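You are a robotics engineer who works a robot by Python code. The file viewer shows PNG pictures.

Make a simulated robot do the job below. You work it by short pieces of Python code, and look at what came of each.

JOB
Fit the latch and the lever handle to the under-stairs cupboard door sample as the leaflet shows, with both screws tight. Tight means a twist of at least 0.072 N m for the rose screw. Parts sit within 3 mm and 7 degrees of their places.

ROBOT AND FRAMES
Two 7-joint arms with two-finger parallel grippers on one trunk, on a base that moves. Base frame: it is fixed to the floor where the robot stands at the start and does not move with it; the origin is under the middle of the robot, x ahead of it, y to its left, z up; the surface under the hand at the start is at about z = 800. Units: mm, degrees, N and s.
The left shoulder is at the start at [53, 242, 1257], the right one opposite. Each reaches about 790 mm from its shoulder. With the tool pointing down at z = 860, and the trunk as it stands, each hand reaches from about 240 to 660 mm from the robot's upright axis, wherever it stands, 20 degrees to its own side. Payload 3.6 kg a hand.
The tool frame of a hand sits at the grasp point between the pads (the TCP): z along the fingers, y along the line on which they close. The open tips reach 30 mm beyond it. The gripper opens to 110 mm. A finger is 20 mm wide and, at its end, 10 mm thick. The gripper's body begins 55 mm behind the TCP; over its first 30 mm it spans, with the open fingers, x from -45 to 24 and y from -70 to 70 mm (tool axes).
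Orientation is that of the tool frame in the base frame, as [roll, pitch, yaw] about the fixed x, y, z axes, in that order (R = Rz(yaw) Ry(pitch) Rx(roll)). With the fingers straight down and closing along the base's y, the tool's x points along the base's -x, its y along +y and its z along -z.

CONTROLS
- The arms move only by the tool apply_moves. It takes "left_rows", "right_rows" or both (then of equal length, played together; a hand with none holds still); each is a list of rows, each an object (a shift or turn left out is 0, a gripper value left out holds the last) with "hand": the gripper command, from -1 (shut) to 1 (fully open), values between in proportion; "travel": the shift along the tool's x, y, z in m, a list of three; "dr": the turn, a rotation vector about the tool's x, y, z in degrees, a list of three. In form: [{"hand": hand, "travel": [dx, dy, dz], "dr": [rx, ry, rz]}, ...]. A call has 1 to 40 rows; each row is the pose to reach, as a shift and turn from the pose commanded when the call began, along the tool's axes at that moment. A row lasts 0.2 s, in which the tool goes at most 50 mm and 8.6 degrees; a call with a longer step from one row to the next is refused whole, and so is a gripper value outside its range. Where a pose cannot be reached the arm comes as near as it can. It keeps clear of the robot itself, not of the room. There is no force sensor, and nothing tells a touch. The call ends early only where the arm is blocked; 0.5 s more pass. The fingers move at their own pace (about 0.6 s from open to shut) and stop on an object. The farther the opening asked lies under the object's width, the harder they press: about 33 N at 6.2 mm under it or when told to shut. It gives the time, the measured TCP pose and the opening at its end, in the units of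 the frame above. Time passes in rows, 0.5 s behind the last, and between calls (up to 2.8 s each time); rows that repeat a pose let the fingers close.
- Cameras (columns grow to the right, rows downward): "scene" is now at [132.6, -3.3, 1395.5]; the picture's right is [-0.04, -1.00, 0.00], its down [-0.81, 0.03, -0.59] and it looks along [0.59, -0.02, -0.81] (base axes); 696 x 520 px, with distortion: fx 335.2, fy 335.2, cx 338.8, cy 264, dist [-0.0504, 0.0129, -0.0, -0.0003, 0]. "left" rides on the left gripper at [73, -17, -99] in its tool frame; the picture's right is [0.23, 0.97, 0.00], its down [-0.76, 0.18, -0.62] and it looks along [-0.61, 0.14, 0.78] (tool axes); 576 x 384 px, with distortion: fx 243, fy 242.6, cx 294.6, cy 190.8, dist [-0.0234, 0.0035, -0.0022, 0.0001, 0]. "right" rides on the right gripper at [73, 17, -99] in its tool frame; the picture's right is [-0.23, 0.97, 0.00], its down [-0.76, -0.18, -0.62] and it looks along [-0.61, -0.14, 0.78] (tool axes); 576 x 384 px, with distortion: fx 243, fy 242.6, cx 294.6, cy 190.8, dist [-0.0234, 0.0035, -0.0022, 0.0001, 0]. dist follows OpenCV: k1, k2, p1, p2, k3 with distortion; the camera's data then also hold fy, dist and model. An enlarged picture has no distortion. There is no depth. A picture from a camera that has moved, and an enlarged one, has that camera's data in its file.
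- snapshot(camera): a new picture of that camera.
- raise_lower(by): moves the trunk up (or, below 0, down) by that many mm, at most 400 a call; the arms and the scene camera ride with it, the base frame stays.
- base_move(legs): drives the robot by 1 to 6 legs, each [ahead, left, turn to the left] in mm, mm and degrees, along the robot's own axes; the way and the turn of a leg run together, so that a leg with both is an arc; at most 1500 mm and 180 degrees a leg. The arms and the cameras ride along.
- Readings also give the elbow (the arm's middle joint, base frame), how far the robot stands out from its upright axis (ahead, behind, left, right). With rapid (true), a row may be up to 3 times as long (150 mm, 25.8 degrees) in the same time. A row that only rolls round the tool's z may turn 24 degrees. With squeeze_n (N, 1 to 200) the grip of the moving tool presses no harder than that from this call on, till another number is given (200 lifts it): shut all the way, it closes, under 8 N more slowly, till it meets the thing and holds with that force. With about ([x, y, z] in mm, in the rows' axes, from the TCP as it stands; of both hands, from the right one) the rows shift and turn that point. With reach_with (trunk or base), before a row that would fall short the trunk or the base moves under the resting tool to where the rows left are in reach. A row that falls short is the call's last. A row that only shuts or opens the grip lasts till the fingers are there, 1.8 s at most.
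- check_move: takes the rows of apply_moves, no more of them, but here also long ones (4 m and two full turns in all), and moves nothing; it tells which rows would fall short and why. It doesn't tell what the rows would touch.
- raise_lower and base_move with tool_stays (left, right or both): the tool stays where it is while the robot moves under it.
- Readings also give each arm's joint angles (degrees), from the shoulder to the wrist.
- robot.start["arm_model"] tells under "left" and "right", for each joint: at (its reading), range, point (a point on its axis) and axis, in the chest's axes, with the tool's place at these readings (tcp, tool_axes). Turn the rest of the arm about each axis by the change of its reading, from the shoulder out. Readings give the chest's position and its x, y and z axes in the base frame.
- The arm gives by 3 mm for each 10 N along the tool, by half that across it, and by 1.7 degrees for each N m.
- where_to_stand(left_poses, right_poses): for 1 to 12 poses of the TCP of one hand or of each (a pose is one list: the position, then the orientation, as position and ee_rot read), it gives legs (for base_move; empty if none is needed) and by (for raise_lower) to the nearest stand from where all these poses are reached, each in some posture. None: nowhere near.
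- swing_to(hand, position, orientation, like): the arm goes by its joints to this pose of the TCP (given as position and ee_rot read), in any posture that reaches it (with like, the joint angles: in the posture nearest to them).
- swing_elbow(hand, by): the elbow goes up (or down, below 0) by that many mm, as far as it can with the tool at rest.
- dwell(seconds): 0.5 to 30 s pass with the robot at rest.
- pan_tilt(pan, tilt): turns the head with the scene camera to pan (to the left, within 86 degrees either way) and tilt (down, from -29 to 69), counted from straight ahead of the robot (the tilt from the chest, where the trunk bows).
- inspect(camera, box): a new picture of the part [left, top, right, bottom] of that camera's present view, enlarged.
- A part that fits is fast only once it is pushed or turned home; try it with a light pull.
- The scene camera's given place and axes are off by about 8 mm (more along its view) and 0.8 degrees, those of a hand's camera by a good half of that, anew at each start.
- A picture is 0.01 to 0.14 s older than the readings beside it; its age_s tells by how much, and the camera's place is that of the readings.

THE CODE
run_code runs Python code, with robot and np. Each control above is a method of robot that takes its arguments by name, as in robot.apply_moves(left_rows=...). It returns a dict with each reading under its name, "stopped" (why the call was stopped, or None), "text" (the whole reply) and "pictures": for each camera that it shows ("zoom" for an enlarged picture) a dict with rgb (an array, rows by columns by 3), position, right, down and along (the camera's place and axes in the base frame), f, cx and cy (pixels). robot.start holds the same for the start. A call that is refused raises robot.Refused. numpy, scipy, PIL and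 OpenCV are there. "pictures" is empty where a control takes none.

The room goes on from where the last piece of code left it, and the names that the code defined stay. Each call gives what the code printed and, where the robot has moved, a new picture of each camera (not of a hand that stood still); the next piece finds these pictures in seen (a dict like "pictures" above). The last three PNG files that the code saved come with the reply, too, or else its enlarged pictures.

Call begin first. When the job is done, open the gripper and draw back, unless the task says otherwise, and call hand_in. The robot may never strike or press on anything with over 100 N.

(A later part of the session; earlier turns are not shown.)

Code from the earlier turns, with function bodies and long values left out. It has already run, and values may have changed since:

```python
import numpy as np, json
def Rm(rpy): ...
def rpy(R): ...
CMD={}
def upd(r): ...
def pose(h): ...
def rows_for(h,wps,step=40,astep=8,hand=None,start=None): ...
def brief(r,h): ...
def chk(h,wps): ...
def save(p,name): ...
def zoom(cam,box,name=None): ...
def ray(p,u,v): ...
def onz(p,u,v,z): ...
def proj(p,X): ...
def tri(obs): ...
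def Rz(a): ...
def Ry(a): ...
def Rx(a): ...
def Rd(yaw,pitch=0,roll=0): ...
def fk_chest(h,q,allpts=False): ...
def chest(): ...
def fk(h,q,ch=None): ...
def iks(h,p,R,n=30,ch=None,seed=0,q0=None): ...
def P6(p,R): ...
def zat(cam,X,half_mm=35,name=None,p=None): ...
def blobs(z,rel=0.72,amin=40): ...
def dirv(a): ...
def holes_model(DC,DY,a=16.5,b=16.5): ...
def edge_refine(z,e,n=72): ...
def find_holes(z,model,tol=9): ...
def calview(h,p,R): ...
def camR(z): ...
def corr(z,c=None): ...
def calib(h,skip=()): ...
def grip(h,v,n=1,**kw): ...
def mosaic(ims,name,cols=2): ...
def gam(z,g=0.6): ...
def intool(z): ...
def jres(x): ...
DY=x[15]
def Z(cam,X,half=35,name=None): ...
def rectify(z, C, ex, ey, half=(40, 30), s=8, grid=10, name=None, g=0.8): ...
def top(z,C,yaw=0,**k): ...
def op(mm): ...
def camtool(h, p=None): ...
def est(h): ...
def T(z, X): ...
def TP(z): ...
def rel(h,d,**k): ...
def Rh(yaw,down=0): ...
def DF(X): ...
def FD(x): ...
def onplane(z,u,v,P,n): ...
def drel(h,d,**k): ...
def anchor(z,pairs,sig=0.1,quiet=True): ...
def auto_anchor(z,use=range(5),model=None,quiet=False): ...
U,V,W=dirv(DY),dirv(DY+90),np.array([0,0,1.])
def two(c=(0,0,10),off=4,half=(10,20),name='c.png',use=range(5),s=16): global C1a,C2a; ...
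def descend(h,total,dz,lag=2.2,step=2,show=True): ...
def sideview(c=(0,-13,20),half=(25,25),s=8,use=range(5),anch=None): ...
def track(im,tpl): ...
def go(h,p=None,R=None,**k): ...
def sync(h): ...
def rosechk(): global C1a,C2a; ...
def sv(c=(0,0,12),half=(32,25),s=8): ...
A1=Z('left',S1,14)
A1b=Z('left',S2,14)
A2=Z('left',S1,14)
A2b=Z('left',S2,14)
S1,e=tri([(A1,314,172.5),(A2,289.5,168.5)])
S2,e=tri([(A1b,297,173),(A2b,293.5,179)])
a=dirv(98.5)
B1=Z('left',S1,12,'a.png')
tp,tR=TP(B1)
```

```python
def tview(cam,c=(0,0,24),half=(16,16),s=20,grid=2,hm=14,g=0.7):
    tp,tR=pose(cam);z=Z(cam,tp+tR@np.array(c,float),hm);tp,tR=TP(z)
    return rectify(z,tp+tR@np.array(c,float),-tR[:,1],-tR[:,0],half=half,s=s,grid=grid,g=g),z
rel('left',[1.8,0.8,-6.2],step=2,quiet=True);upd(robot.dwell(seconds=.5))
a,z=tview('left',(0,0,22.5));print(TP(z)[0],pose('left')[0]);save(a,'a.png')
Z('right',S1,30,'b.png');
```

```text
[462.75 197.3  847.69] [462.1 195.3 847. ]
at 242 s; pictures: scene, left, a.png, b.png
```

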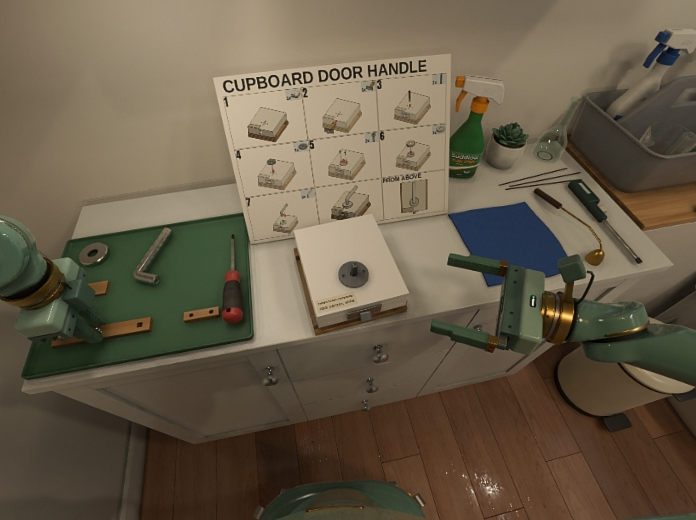

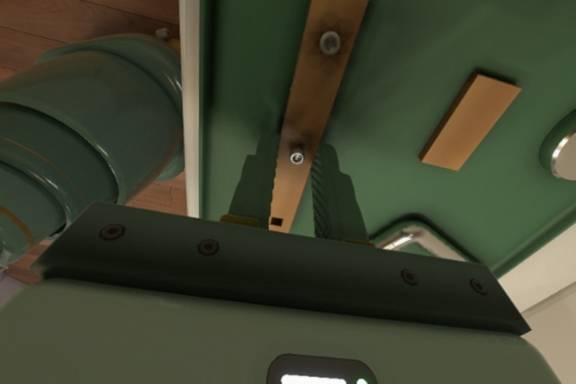

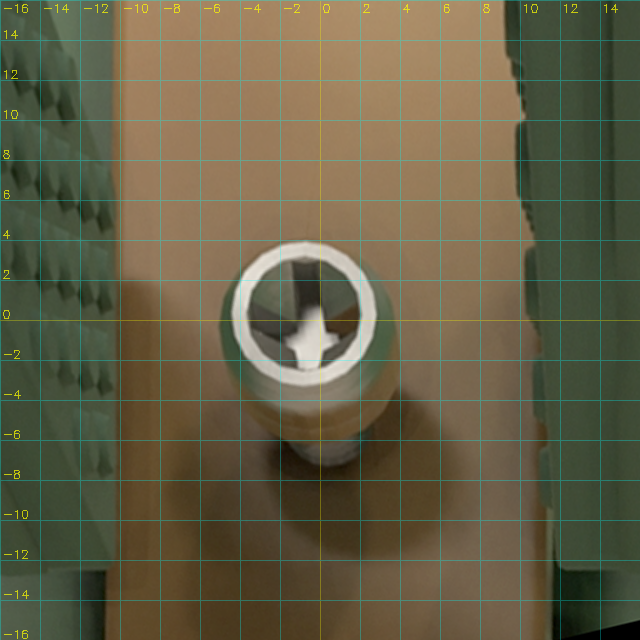

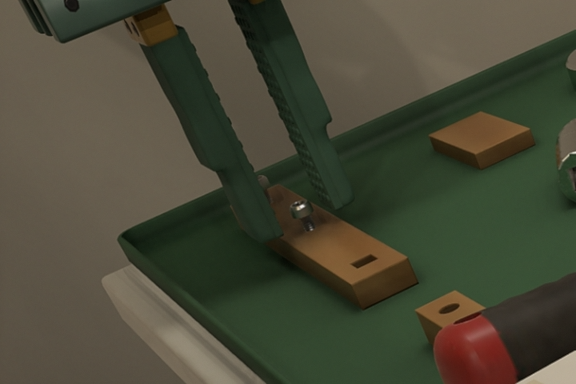

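```python
rel('left',[0.6,0.1,1.8],step=2,quiet=True)
grip('left',-1,squeeze_n=25);upd(robot.dwell(seconds=.5))
a,z=tview('left',(0,0,22.5));print(TP(z)[0],pose('left')[0])
rel('left',[0,0,20],step=2.5,quiet=True)
rel('left',[0,0,30],step=10);upd(robot.dwell(seconds=.5))
b,z=tview('left',(0,0,22.5));mosaic([a,b],'a.png')
Z('right',pose('left')[0]-[0,0,30],30,'b.png');
```

```text
left opening 8.2 None
[464.7  195.1  850.39] [465.1 197.2 850.1]
left t 247.1 pos [464.6, 194.6, 898.7] rot [179.8, 0.3, 98.7] open 8.2 q [105.9, 72.8, -118.9, 111.5, 107.4, -81.7, -18.7] stopped None
at 248 s; pictures: scene, left, a.png, b.png
```

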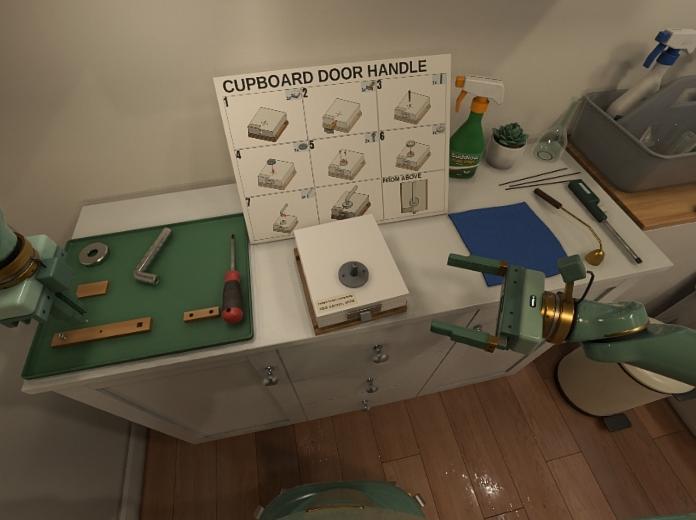

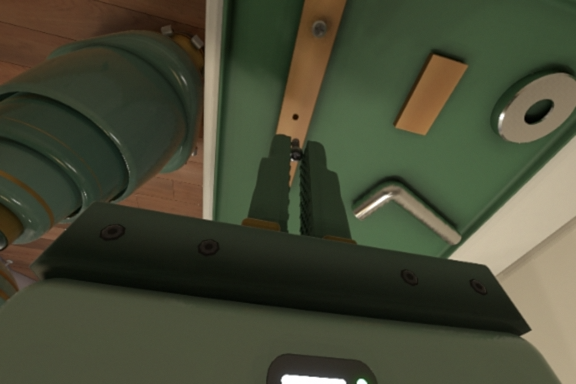

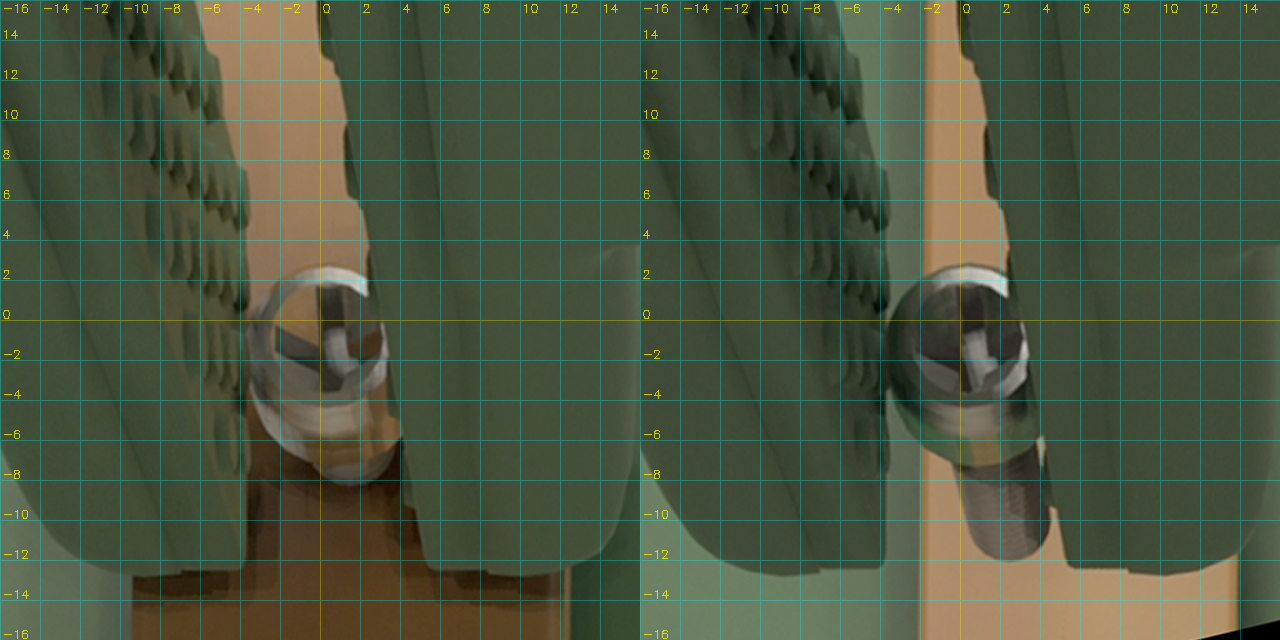

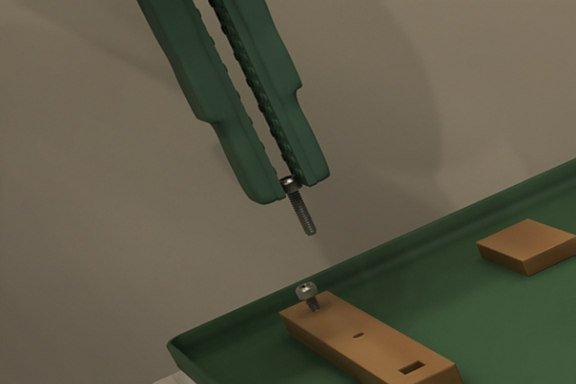

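```python
rel('left',[0,0,90],step=20,quiet=True)
go('left',FD([0,-17,115]),Rd(DY-90),step=25,quiet=True)
go('left',FD([0,-17,75]),step=8,quiet=True)
go('left',FD([0,-17,60]),step=4);upd(robot.dwell(seconds=.5))
C1=Z('right',FD([0,-8,15]),24,'a.png');C2=Z('left',FD([0,-5,8]),30,'b.png');print(DF(TP(C2)[0]))
```

```text
left t 256.5 pos [517.9, -253.0, 930.2] rot [-180.0, 0.1, 102.4] open 8.2 q [103.7, -3.0, -111.3, 77.2, 124.7, -83.3, 23.8] stopped None
[  0.09 -18.09  60.18]
at 257 s; pictures: scene, left, a.png, b.png
```

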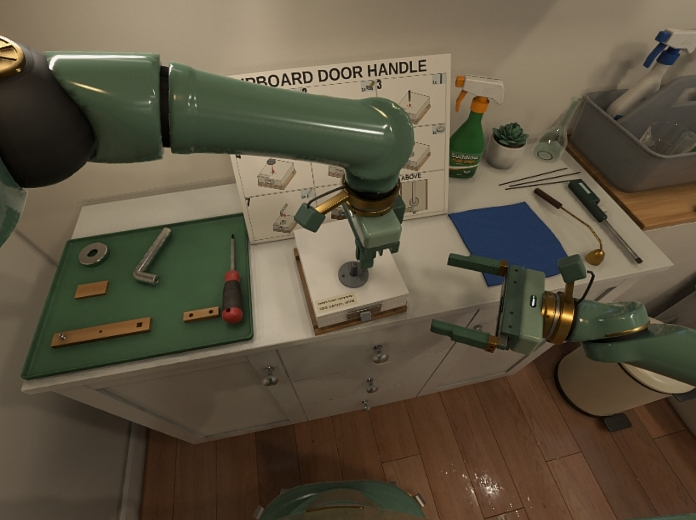

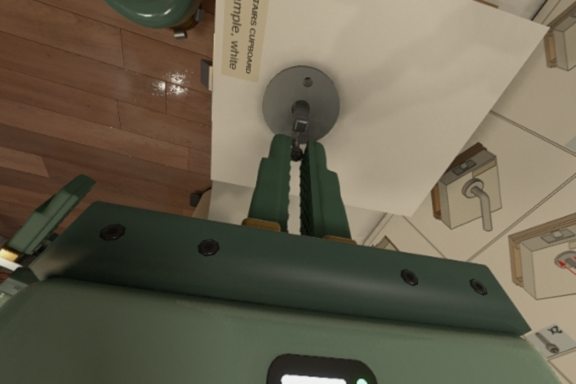

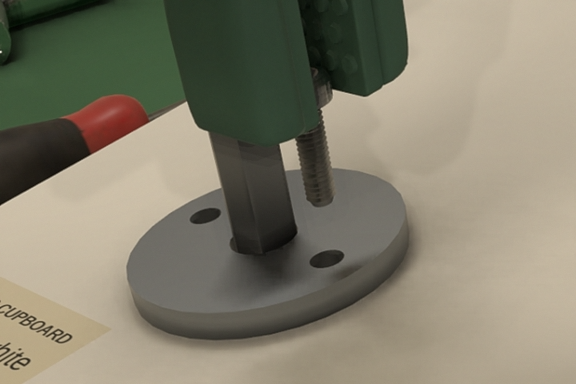

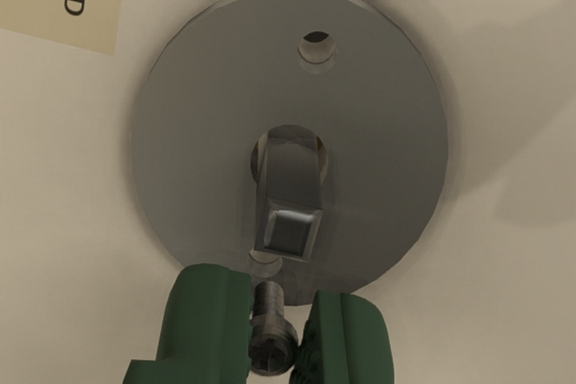

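```python
HL,HR,HC=FD([0,17,5]),FD([0,-17,5]),FD([0,0,5])
C1a=anchor(C1,[((205,216),HL),((327,259),HR)],quiet=False);AN=C1a['position']-C1['position']
C2a=anchor(C2,[((317,52),HL),((289,161),HC),((265,261),HR)],quiet=False)
X,e=tri([(C1a,321,202),(C2a,268,294)]);print(DF(X),e)
tp,tR=TP(C2a);print(DF(tp),tR.T@(X-tp))
def facing(z,X):
    d=np.array(X)-z['position'];d[2]=0;d/=np.linalg.norm(d);return np.cross(d,W)
ex=facing(C1a,HR);print('right-cam lateral axis',Rz(-DY)@ex)
mosaic([rectify(C1a,HR+[0,0,12],ex,W,half=(10,18),s=18,grid=2),rectify(C2a,HR+[0,0,12],-U,W,half=(10,18),s=18,grid=2)],'a.png')
```

```text
anchor shift [ 1.1  -0.4  -0.24] rms 0.019306161381101514
anchor shift [ 0.47  1.49 -0.05] rms 0.13560885272350418
[  0.67 -17.82  14.95] [0.29, 0.29]
[  0.86 -16.73  60.14] [-0.89 -0.31 45.19]
right-cam lateral axis [ 0.8  -0.59  0.  ]
at 257 s; pictures: a.png
```

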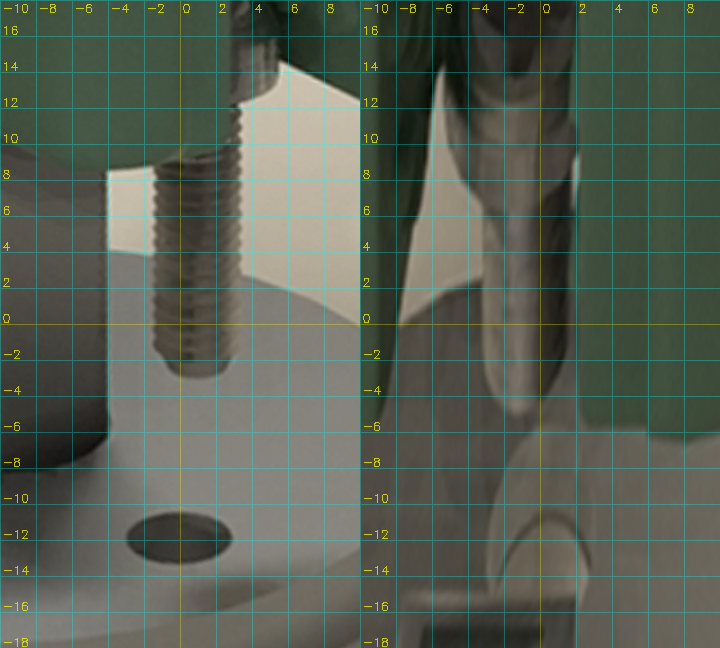

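```python
def RZ(c,hm=24,name=None):
    z=dict(Z('right',FD(c),hm,name));z['position']=z['position']+AN;return z
def scview(H,name='a.png',up=8):
    global C1a,C2
    C1a=RZ(DF(H)+[0,0,8],20);C2=Z('left',H+[0,0,3],14);ex=facing(C1a,H)
    tp,tR=TP(C2);print('tool',DF(tp),DF(pose('left')[0]),'cmd',DF(CMD['left'][0]))
    mosaic([rectify(C1a,H+[0,0,up],ex,W,half=(12,14),s=20,grid=2),top(C2,H,DY,half=(12,14),s=20,grid=2,g=0.6)],name)
drel('left',[-0.8,0.5,-7.5],step=2,quiet=True);upd(robot.dwell(seconds=.5));scview(HR)
```

```text
tool [  0.43 -17.85  52.24] [ -0.54 -19.2   53.47] cmd [ -0.8 -16.5  52.5]
at 259 s; pictures: scene, left, a.png
```

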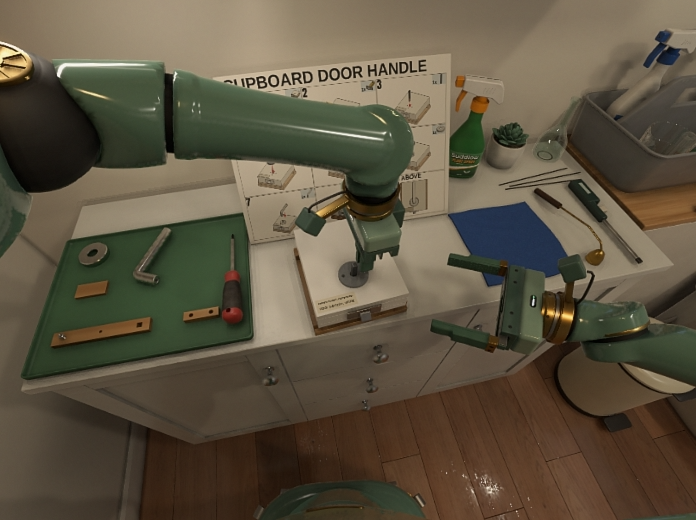

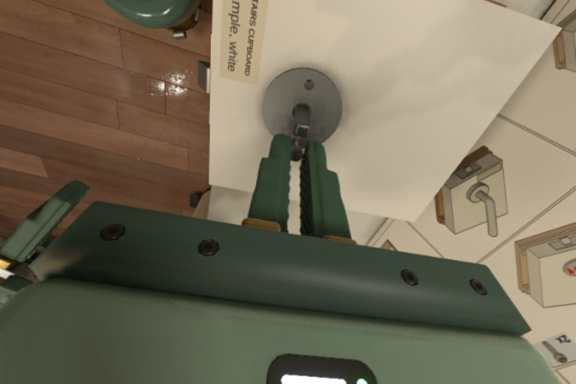

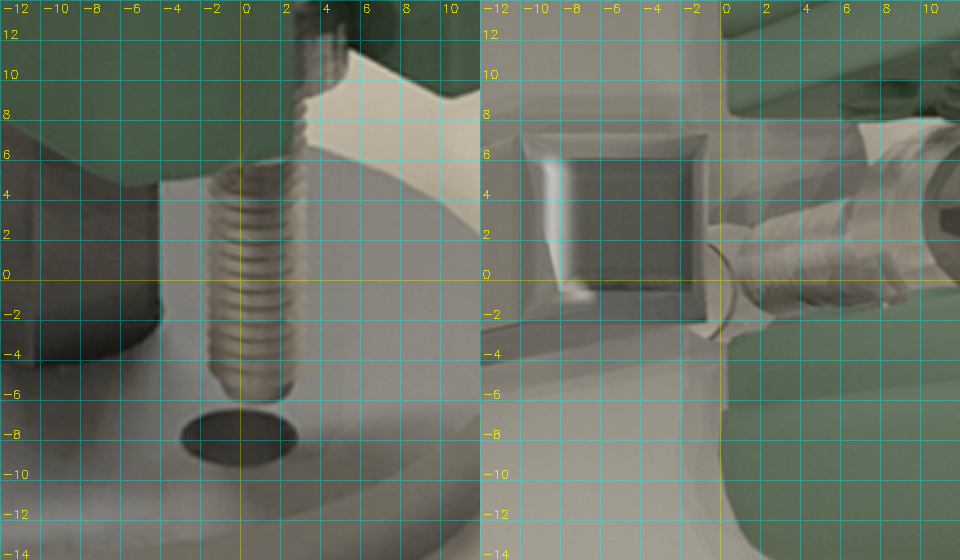

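```python
drel('left',[-0.2,1.0,-1.2],step=1,quiet=True);upd(robot.dwell(seconds=.5));scview(HR)
```

```text
tool [  0.17 -17.23  52.25] [ -0.27 -16.09  52.77] cmd [ -1.  -15.5  51.3]
at 260 s; pictures: scene, a.png
```

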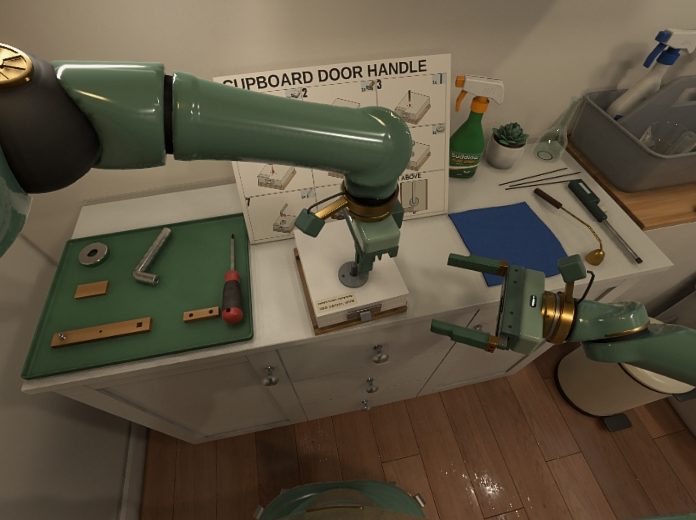

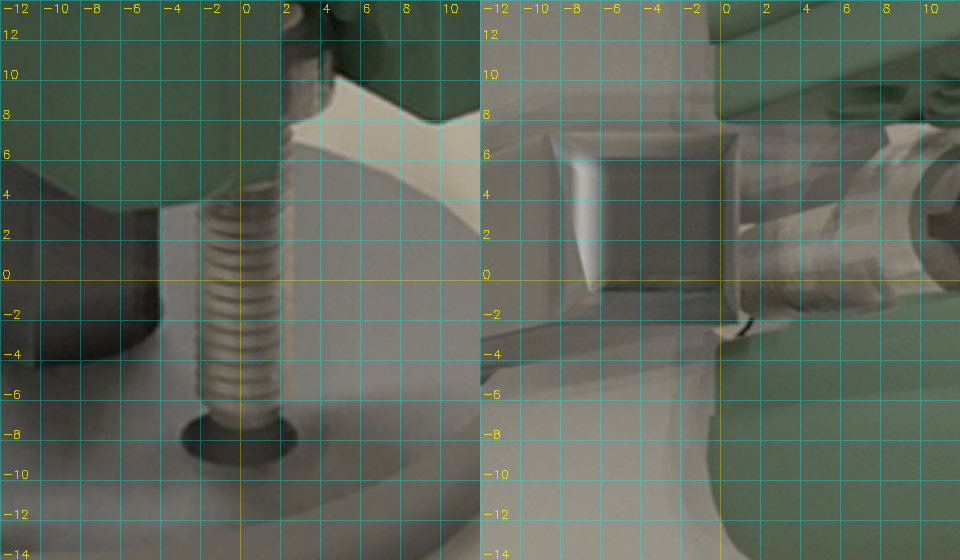

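```python
def sink(h,H,tplbox,total,dz=1.5,lag=1.6,half=(16,22),up=14,scale=1.0):
    def im():
        z=RZ(DF(H)+[0,0,up],26);return rectify(z,H+[0,0,up],facing(z,H),W,half=half,s=12,grid=0)
    im0=im();tpl=im0[tplbox[1]:tplbox[3],tplbox[0]:tplbox[2]];l0,_=track(im0,tpl);z0=CMD[h][0][2];ims=[im0]
    for i in range(int(round(total/dz))):
        rel(h,[0,0,-dz],step=1.5,quiet=True);ims.append(im());l,m=track(ims[-1],tpl);moved=(l-l0)[1]/12/scale
        print('cmd z',round(DF(CMD[h][0])[2],1),'meas',round(DF(pose(h)[0])[2],1),'cmd',round(z0-CMD[h][0][2],1),'moved',round(moved,1),'side',round((l-l0)[0]/12,1),round(m,2))
        if z0-CMD[h][0][2]-moved>lag: break
    return ims
ims=sink('left',HR,(200,130,384,260),15)
mosaic([ims[0],ims[len(ims)//2],ims[-1]],'a.png',3);RZ([0,-10,12],20,'b.png');
```

```text
cmd z 49.8 meas 52.4 cmd 1.5 moved 0.5 side -0.3 0.99
cmd z 48.3 meas 50.0 cmd 3.0 moved 2.3 side 0.0 0.97
cmd z 46.8 meas 48.1 cmd 4.5 moved 4.1 side 0.0 0.91
cmd z 45.3 meas 48.1 cmd 6.0 moved 4.2 side -0.4 0.95
at 262 s; pictures: scene, left, a.png, b.png
```

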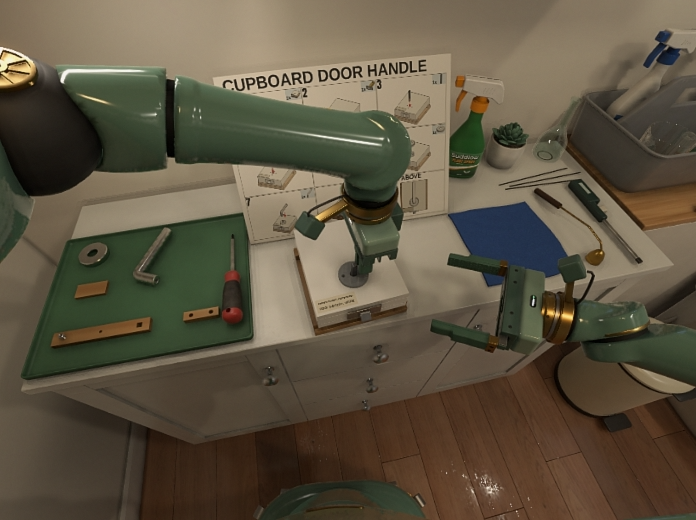

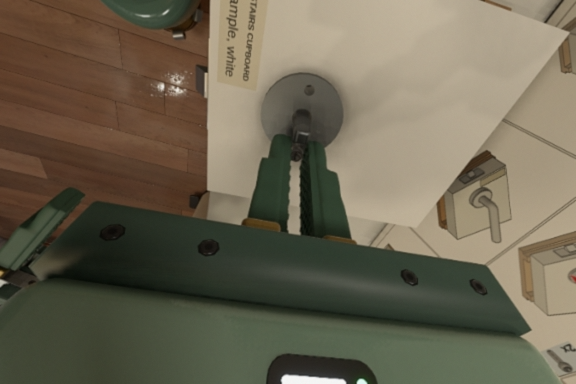

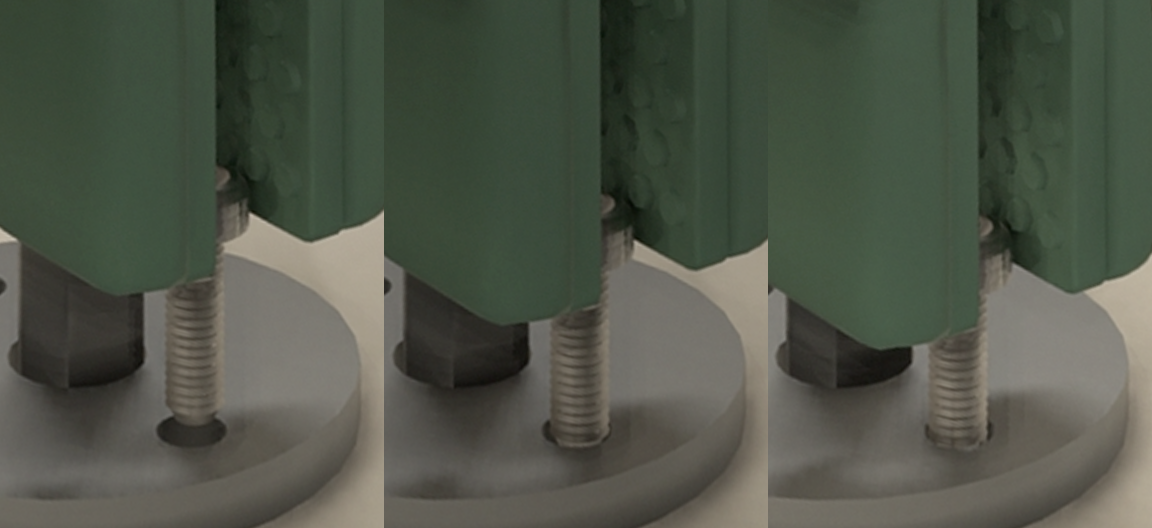

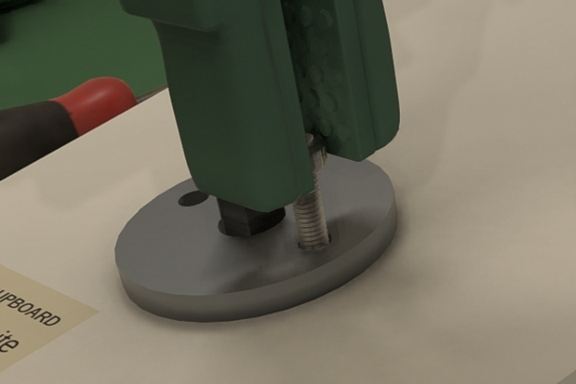

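```python
ims=sink('left',HR,(200,180,384,310),9,lag=1.2)
mosaic([ims[0],ims[len(ims)//2],ims[-1]],'a.png',3);RZ([0,-10,12],20,'b.png');
```

```text
cmd z 43.8 meas 46.0 cmd 1.5 moved 3.2 side 0.0 0.97
cmd z 42.3 meas 43.3 cmd 3.0 moved 4.2 side 0.0 0.96
cmd z 40.8 meas 42.6 cmd 4.5 moved 5.9 side 0.0 0.96
cmd z 39.3 meas 40.7 cmd 6.0 moved 7.6 side -0.2 0.9
cmd z 37.8 meas 39.1 cmd 7.5 moved 9.2 side 0.0 0.84
cmd z 36.3 meas 39.1 cmd 9.0 moved 9.2 side 0.0 0.84
at 265 s; pictures: scene, left, a.png, b.png
```

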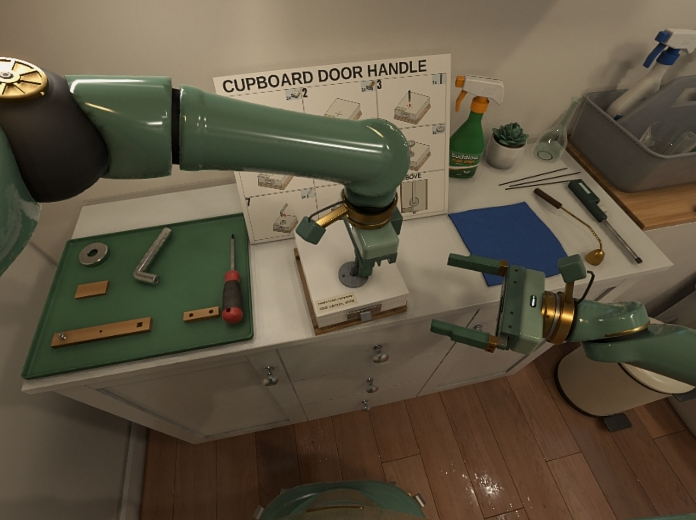

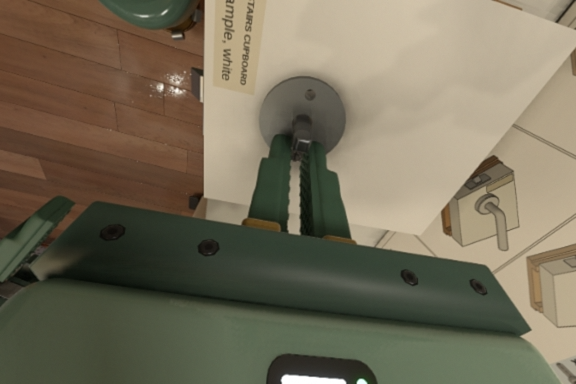

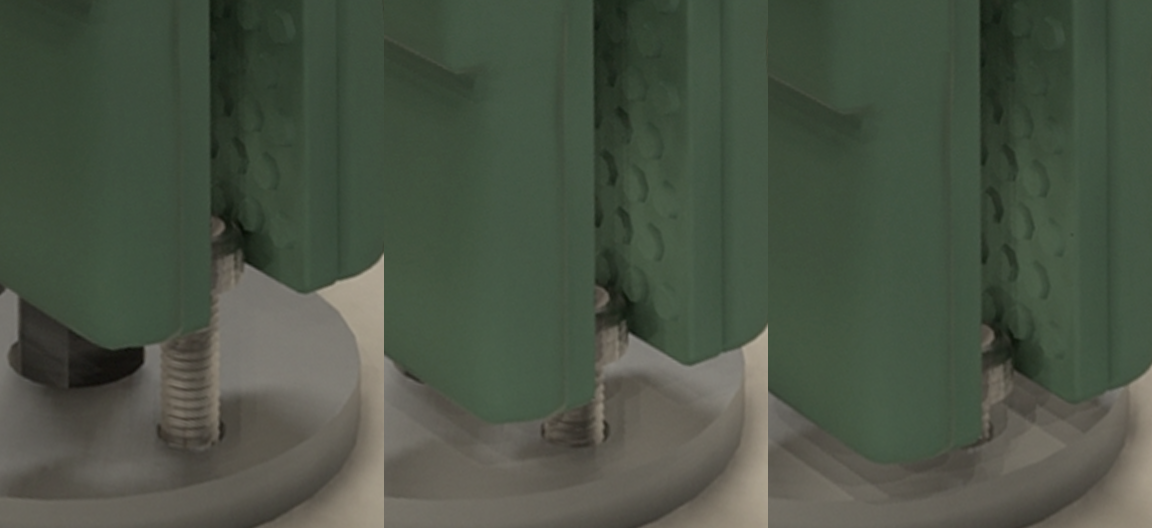

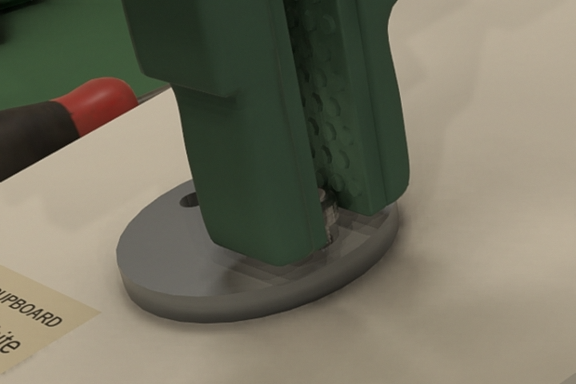

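```python
rel('left',[0,0,1.0],step=1.5,quiet=True)
grip('left',op(20))
rel('left',[0,0,40],step=6,quiet=True);upd(robot.dwell(seconds=.5))
z=RZ([0,-10,12],20,'b.png');rectify(z,HR+[0,0,6],facing(z,HR),W,half=(12,12),s=24,grid=2,name='a.png')
rel('left',[0,0,40],step=15,quiet=True)
go('left',[S2[0],S2[1],960],Rd(-81.5),step=30,quiet=True)
go('left',[S2[0],S2[1],880],step=12,hand=op(22),quiet=True)
go('left',[S2[0],S2[1],855],step=4);upd(robot.dwell(seconds=.5))
B1=Z('left',S2,12);tp,tR=TP(B1);print(tp,rpy(tR))
top(B1,S2,8.5,half=(16,16),s=20,grid=2,name='c.png');
```

```text
left opening 20.1 None
left t 276.5 pos [454.6, 254.6, 857.5] rot [179.8, 0.1, 98.5] open 22.1 q [102.6, 76.8, -122.3, 104.1, 104.3, -73.6, -32.5] stopped None
[454.92 254.49 856.82] [179.87   0.18  98.59]
at 277 s; pictures: scene, left, b.png, a.png, c.png
```

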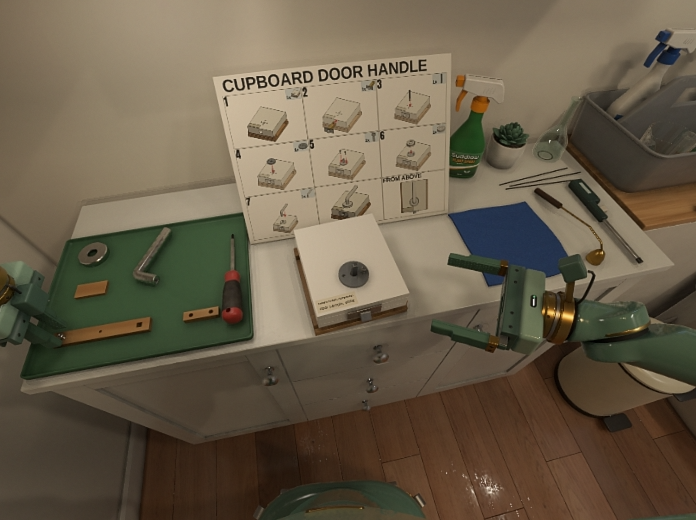

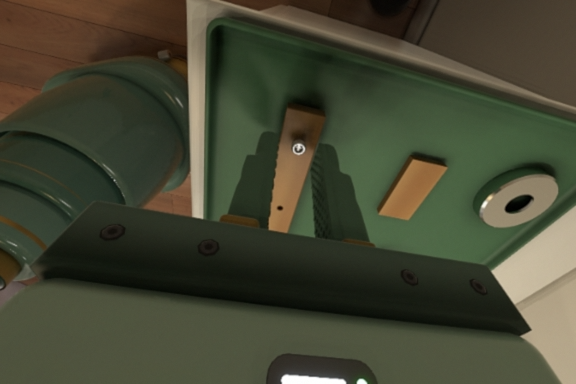

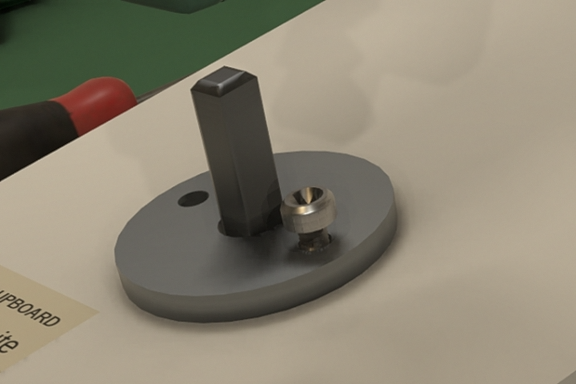

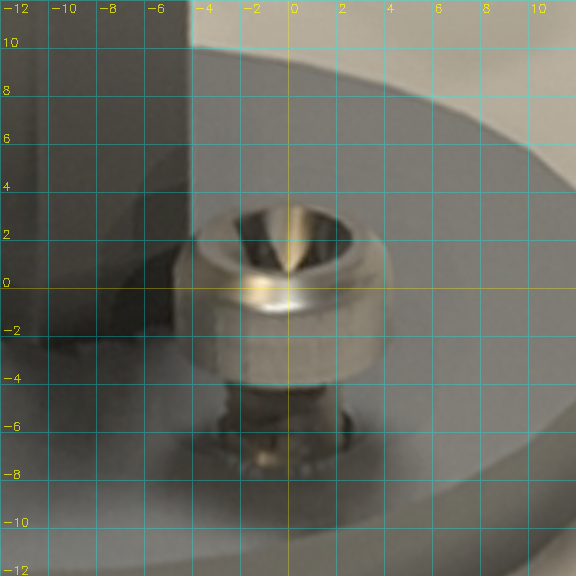

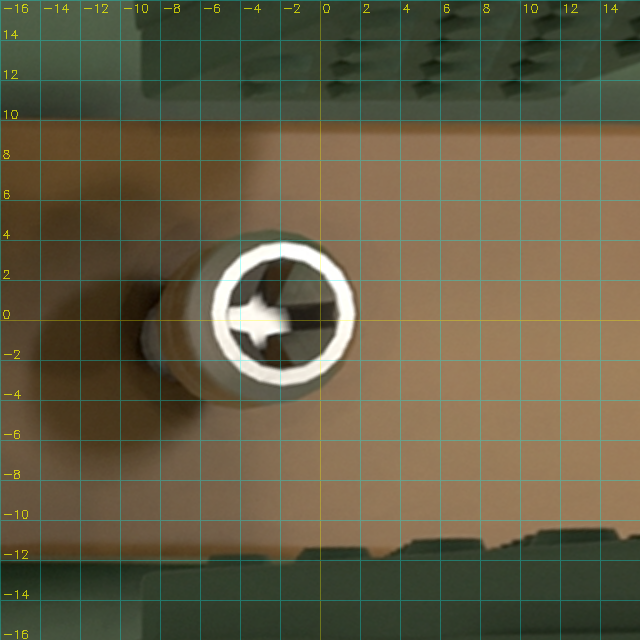

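```python
rel('left',[1.0,1.2,-6.3],step=2,quiet=True);upd(robot.dwell(seconds=.5))
a,z=tview('left',(0,0,23));print(TP(z)[0],pose('left')[0]);save(a,'a.png')
Z('right',S2,30,'b.png');
```

```text
[454.04 253.03 849.91] [455.5 253.5 850.3]
at 279 s; pictures: scene, left, a.png, b.png
```

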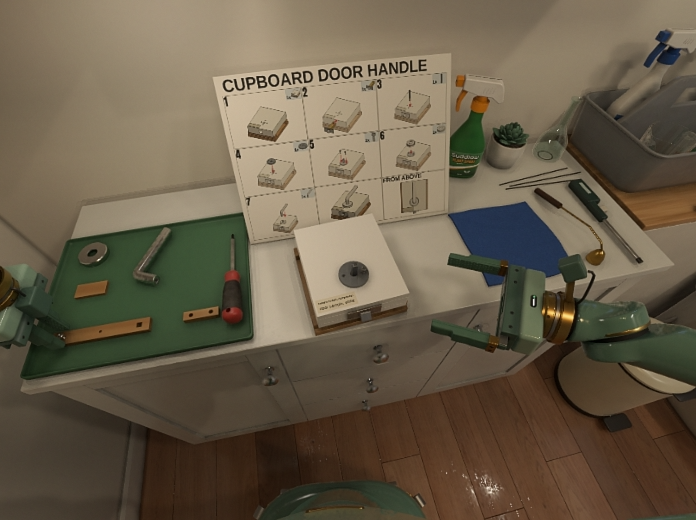

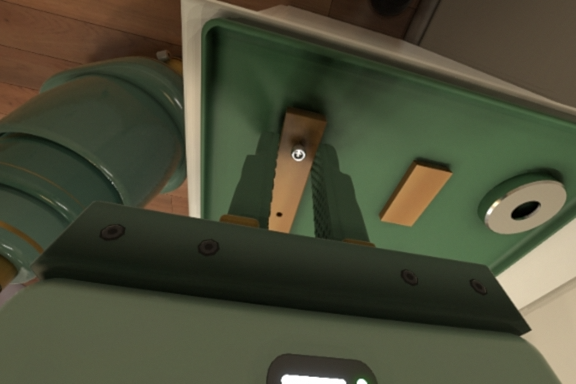

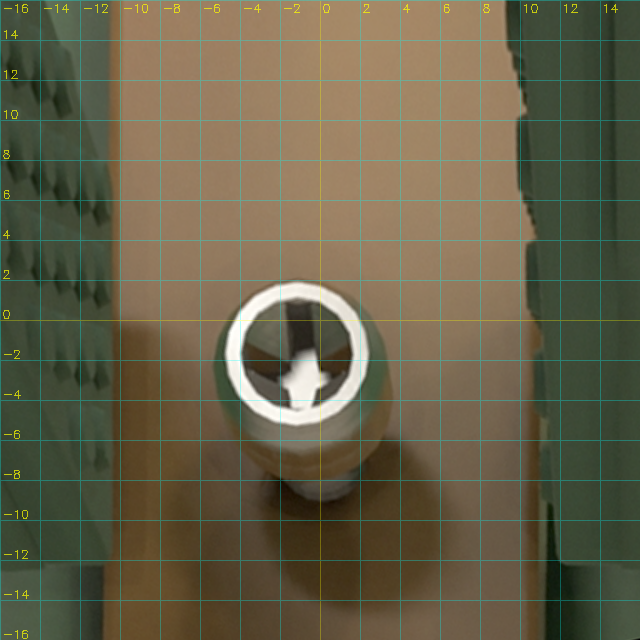

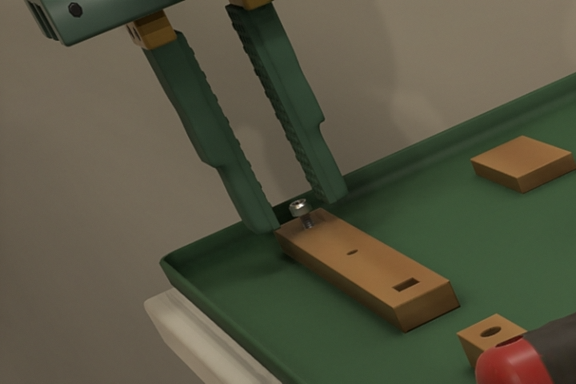

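```python
rel('left',Rz(8.5)@[1.1,1.8,-0.7],step=1,quiet=True)
grip('left',-1,squeeze_n=25);upd(robot.dwell(seconds=.5))
a,z=tview('left',(0,0,23));print(TP(z)[0],pose('left')[0])
rel('left',[0,0,20],step=2.5,quiet=True)
rel('left',[0,0,30],step=10);upd(robot.dwell(seconds=.5))
b,z=tview('left',(0,0,23));mosaic([a,b],'c.png')
rel('left',[0,0,90],step=20,quiet=True)
go('left',FD([0,17,115]),Rd(DY-90),step=25,quiet=True)
go('left',FD([0,17,75]),step=8,quiet=True)
go('left',FD([0,17,61]),step=4);upd(robot.dwell(seconds=.5))
C1=Z('right',FD([0,4,15]),24,'a.png');C2=Z('left',FD([0,12,8]),22,'b.png');print(DF(TP(C2)[0]))
```

```text
left opening 7.9 None
[456.18 255.32 849.85] [456.9 256.  849.7]
left t 284.0 pos [455.1, 257.4, 901.1] rot [179.8, 0.1, 98.6] open 7.9 q [107.0, 80.0, -118.8, 106.9, 109.5, -83.2, -30.2] stopped None
left t 293.5 pos [511.3, -220.2, 932.6] rot [-179.9, 0.1, 102.9] open 7.9 q [102.3, 3.3, -110.1, 84.2, 121.2, -84.0, 26.0] stopped None
[ 0.56 15.44 61.36]
at 294 s; pictures: scene, left, c.png, a.png, b.png
```

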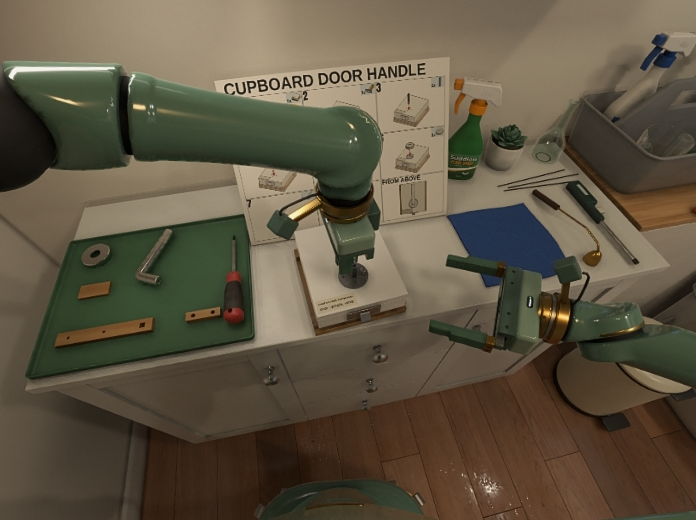

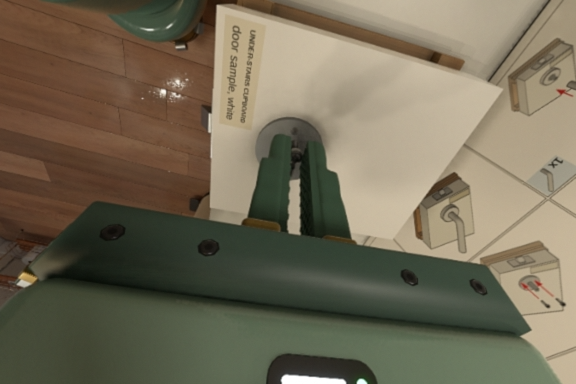

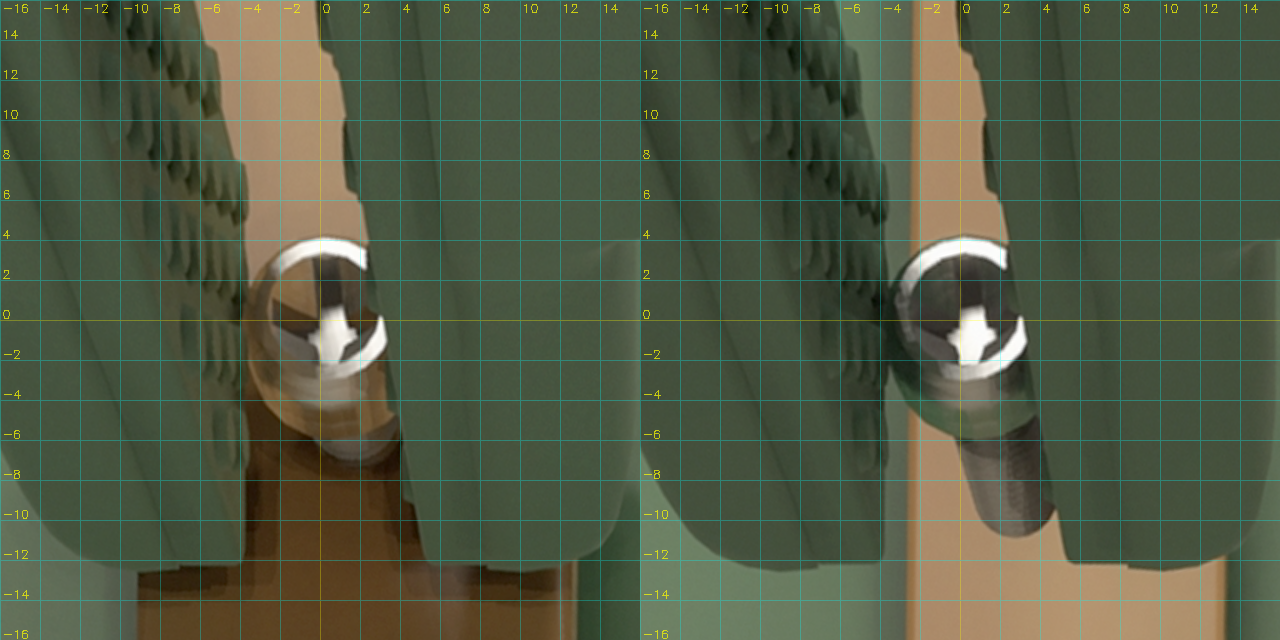

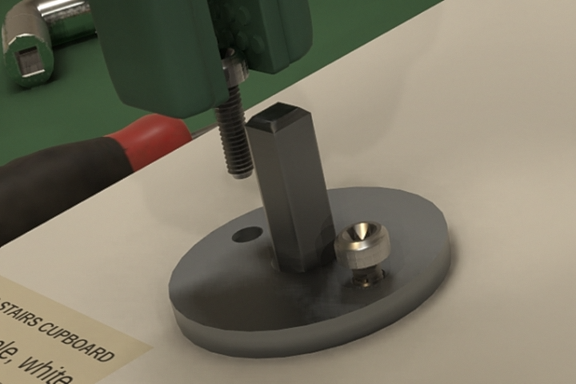

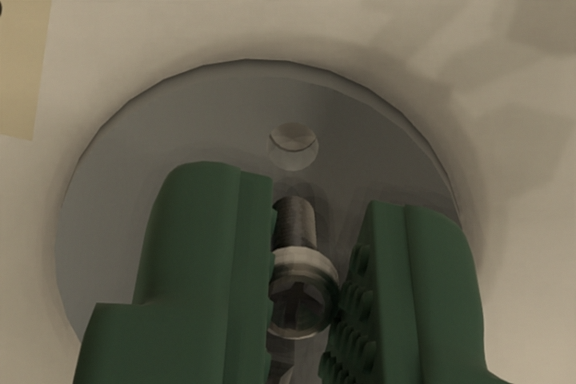

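```python
C1a=anchor(C1,[((247,234),HL)],quiet=False);AN=C1a['position']-C1['position']
C2a=anchor(C2,[((293,146),HL)],quiet=False)
X,e=tri([(C1a,240,173),(C2a,293,213)]);print(DF(X),e)
tp,tR=TP(C2a);print(DF(tp),tR.T@(X-tp))
d=DF(HL)-DF(X);d[2]+=2.5;print(d)
drel('left',d,step=2,quiet=True);upd(robot.dwell(seconds=.5));scview(HL)
```

```text
anchor shift [ 1.05 -0.5  -0.26] rms 0.008426086598939404
anchor shift [ 0.42  0.9  -0.3 ] rms 0.007210597808221116
[ 0.48 14.75 16.65] [0.26, 0.26]
[ 1.16 16.23 61.07] [-1.45 -0.69 44.42]
[-0.48  2.25 -9.15]
tool [-0.49 18.5  52.32] [ 0.14 18.01 52.67] cmd [-0.48 19.25 51.85]
at 296 s; pictures: scene, left, a.png
```

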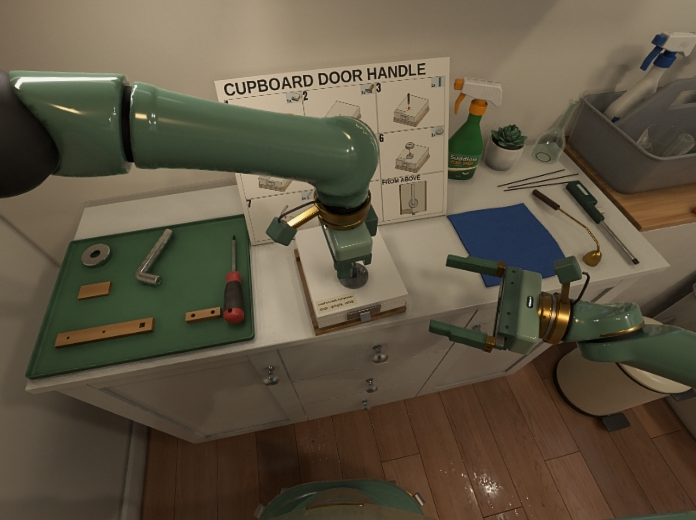

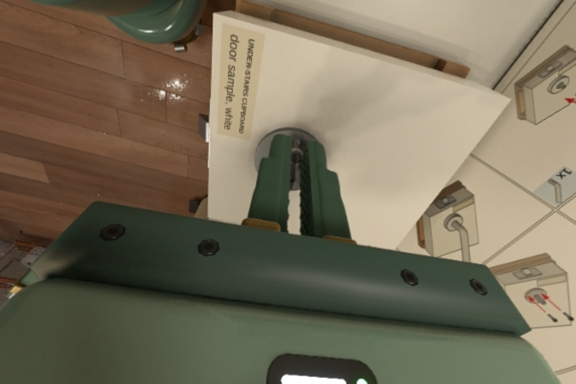

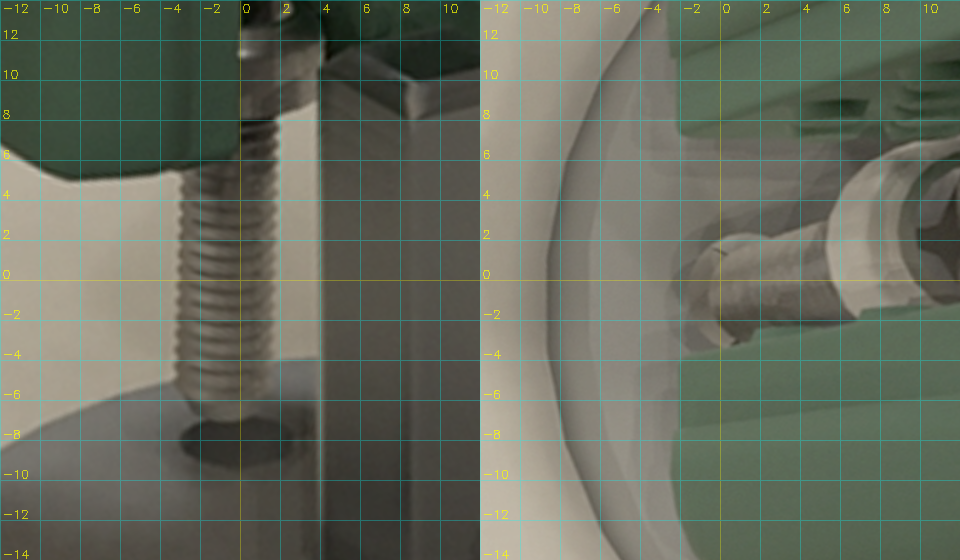

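```python
drel('left',[0.4,-0.7,-0.5],step=1,quiet=True);upd(robot.dwell(seconds=.5));scview(HL,'c.png')
ims=sink('left',HL,(20,60,230,280),13.5,lag=2.4)
mosaic([ims[0],ims[len(ims)//2],ims[-1]],'a.png',3);RZ([0,5,12],20,'b.png');
```

```text
tool [-0.16 18.22 51.83] [-0.67 18.5  51.37] cmd [-0.08 18.55 51.35]
cmd z 49.9 meas 49.5 cmd 1.5 moved 1.7 side -0.2 0.99
cmd z 48.4 meas 48.7 cmd 3.0 moved 3.9 side 0.5 0.98
cmd z 46.9 meas 46.8 cmd 4.5 moved 5.1 side 0.8 0.97
cmd z 45.4 meas 44.9 cmd 6.0 moved 6.9 side 0.2 0.96
cmd z 43.9 meas 44.5 cmd 7.5 moved 7.8 side -0.2 0.96
cmd z 42.4 meas 42.8 cmd 9.0 moved 8.9 side -0.3 0.94
cmd z 40.9 meas 41.3 cmd 10.5 moved 10.5 side 0.1 0.89
cmd z 39.4 meas 39.9 cmd 12.0 moved 12.0 side 0.2 0.84
cmd z 37.9 meas 39.5 cmd 13.5 moved 13.2 side -0.3 0.81
at 302 s; pictures: scene, left, c.png, a.png, b.png
```

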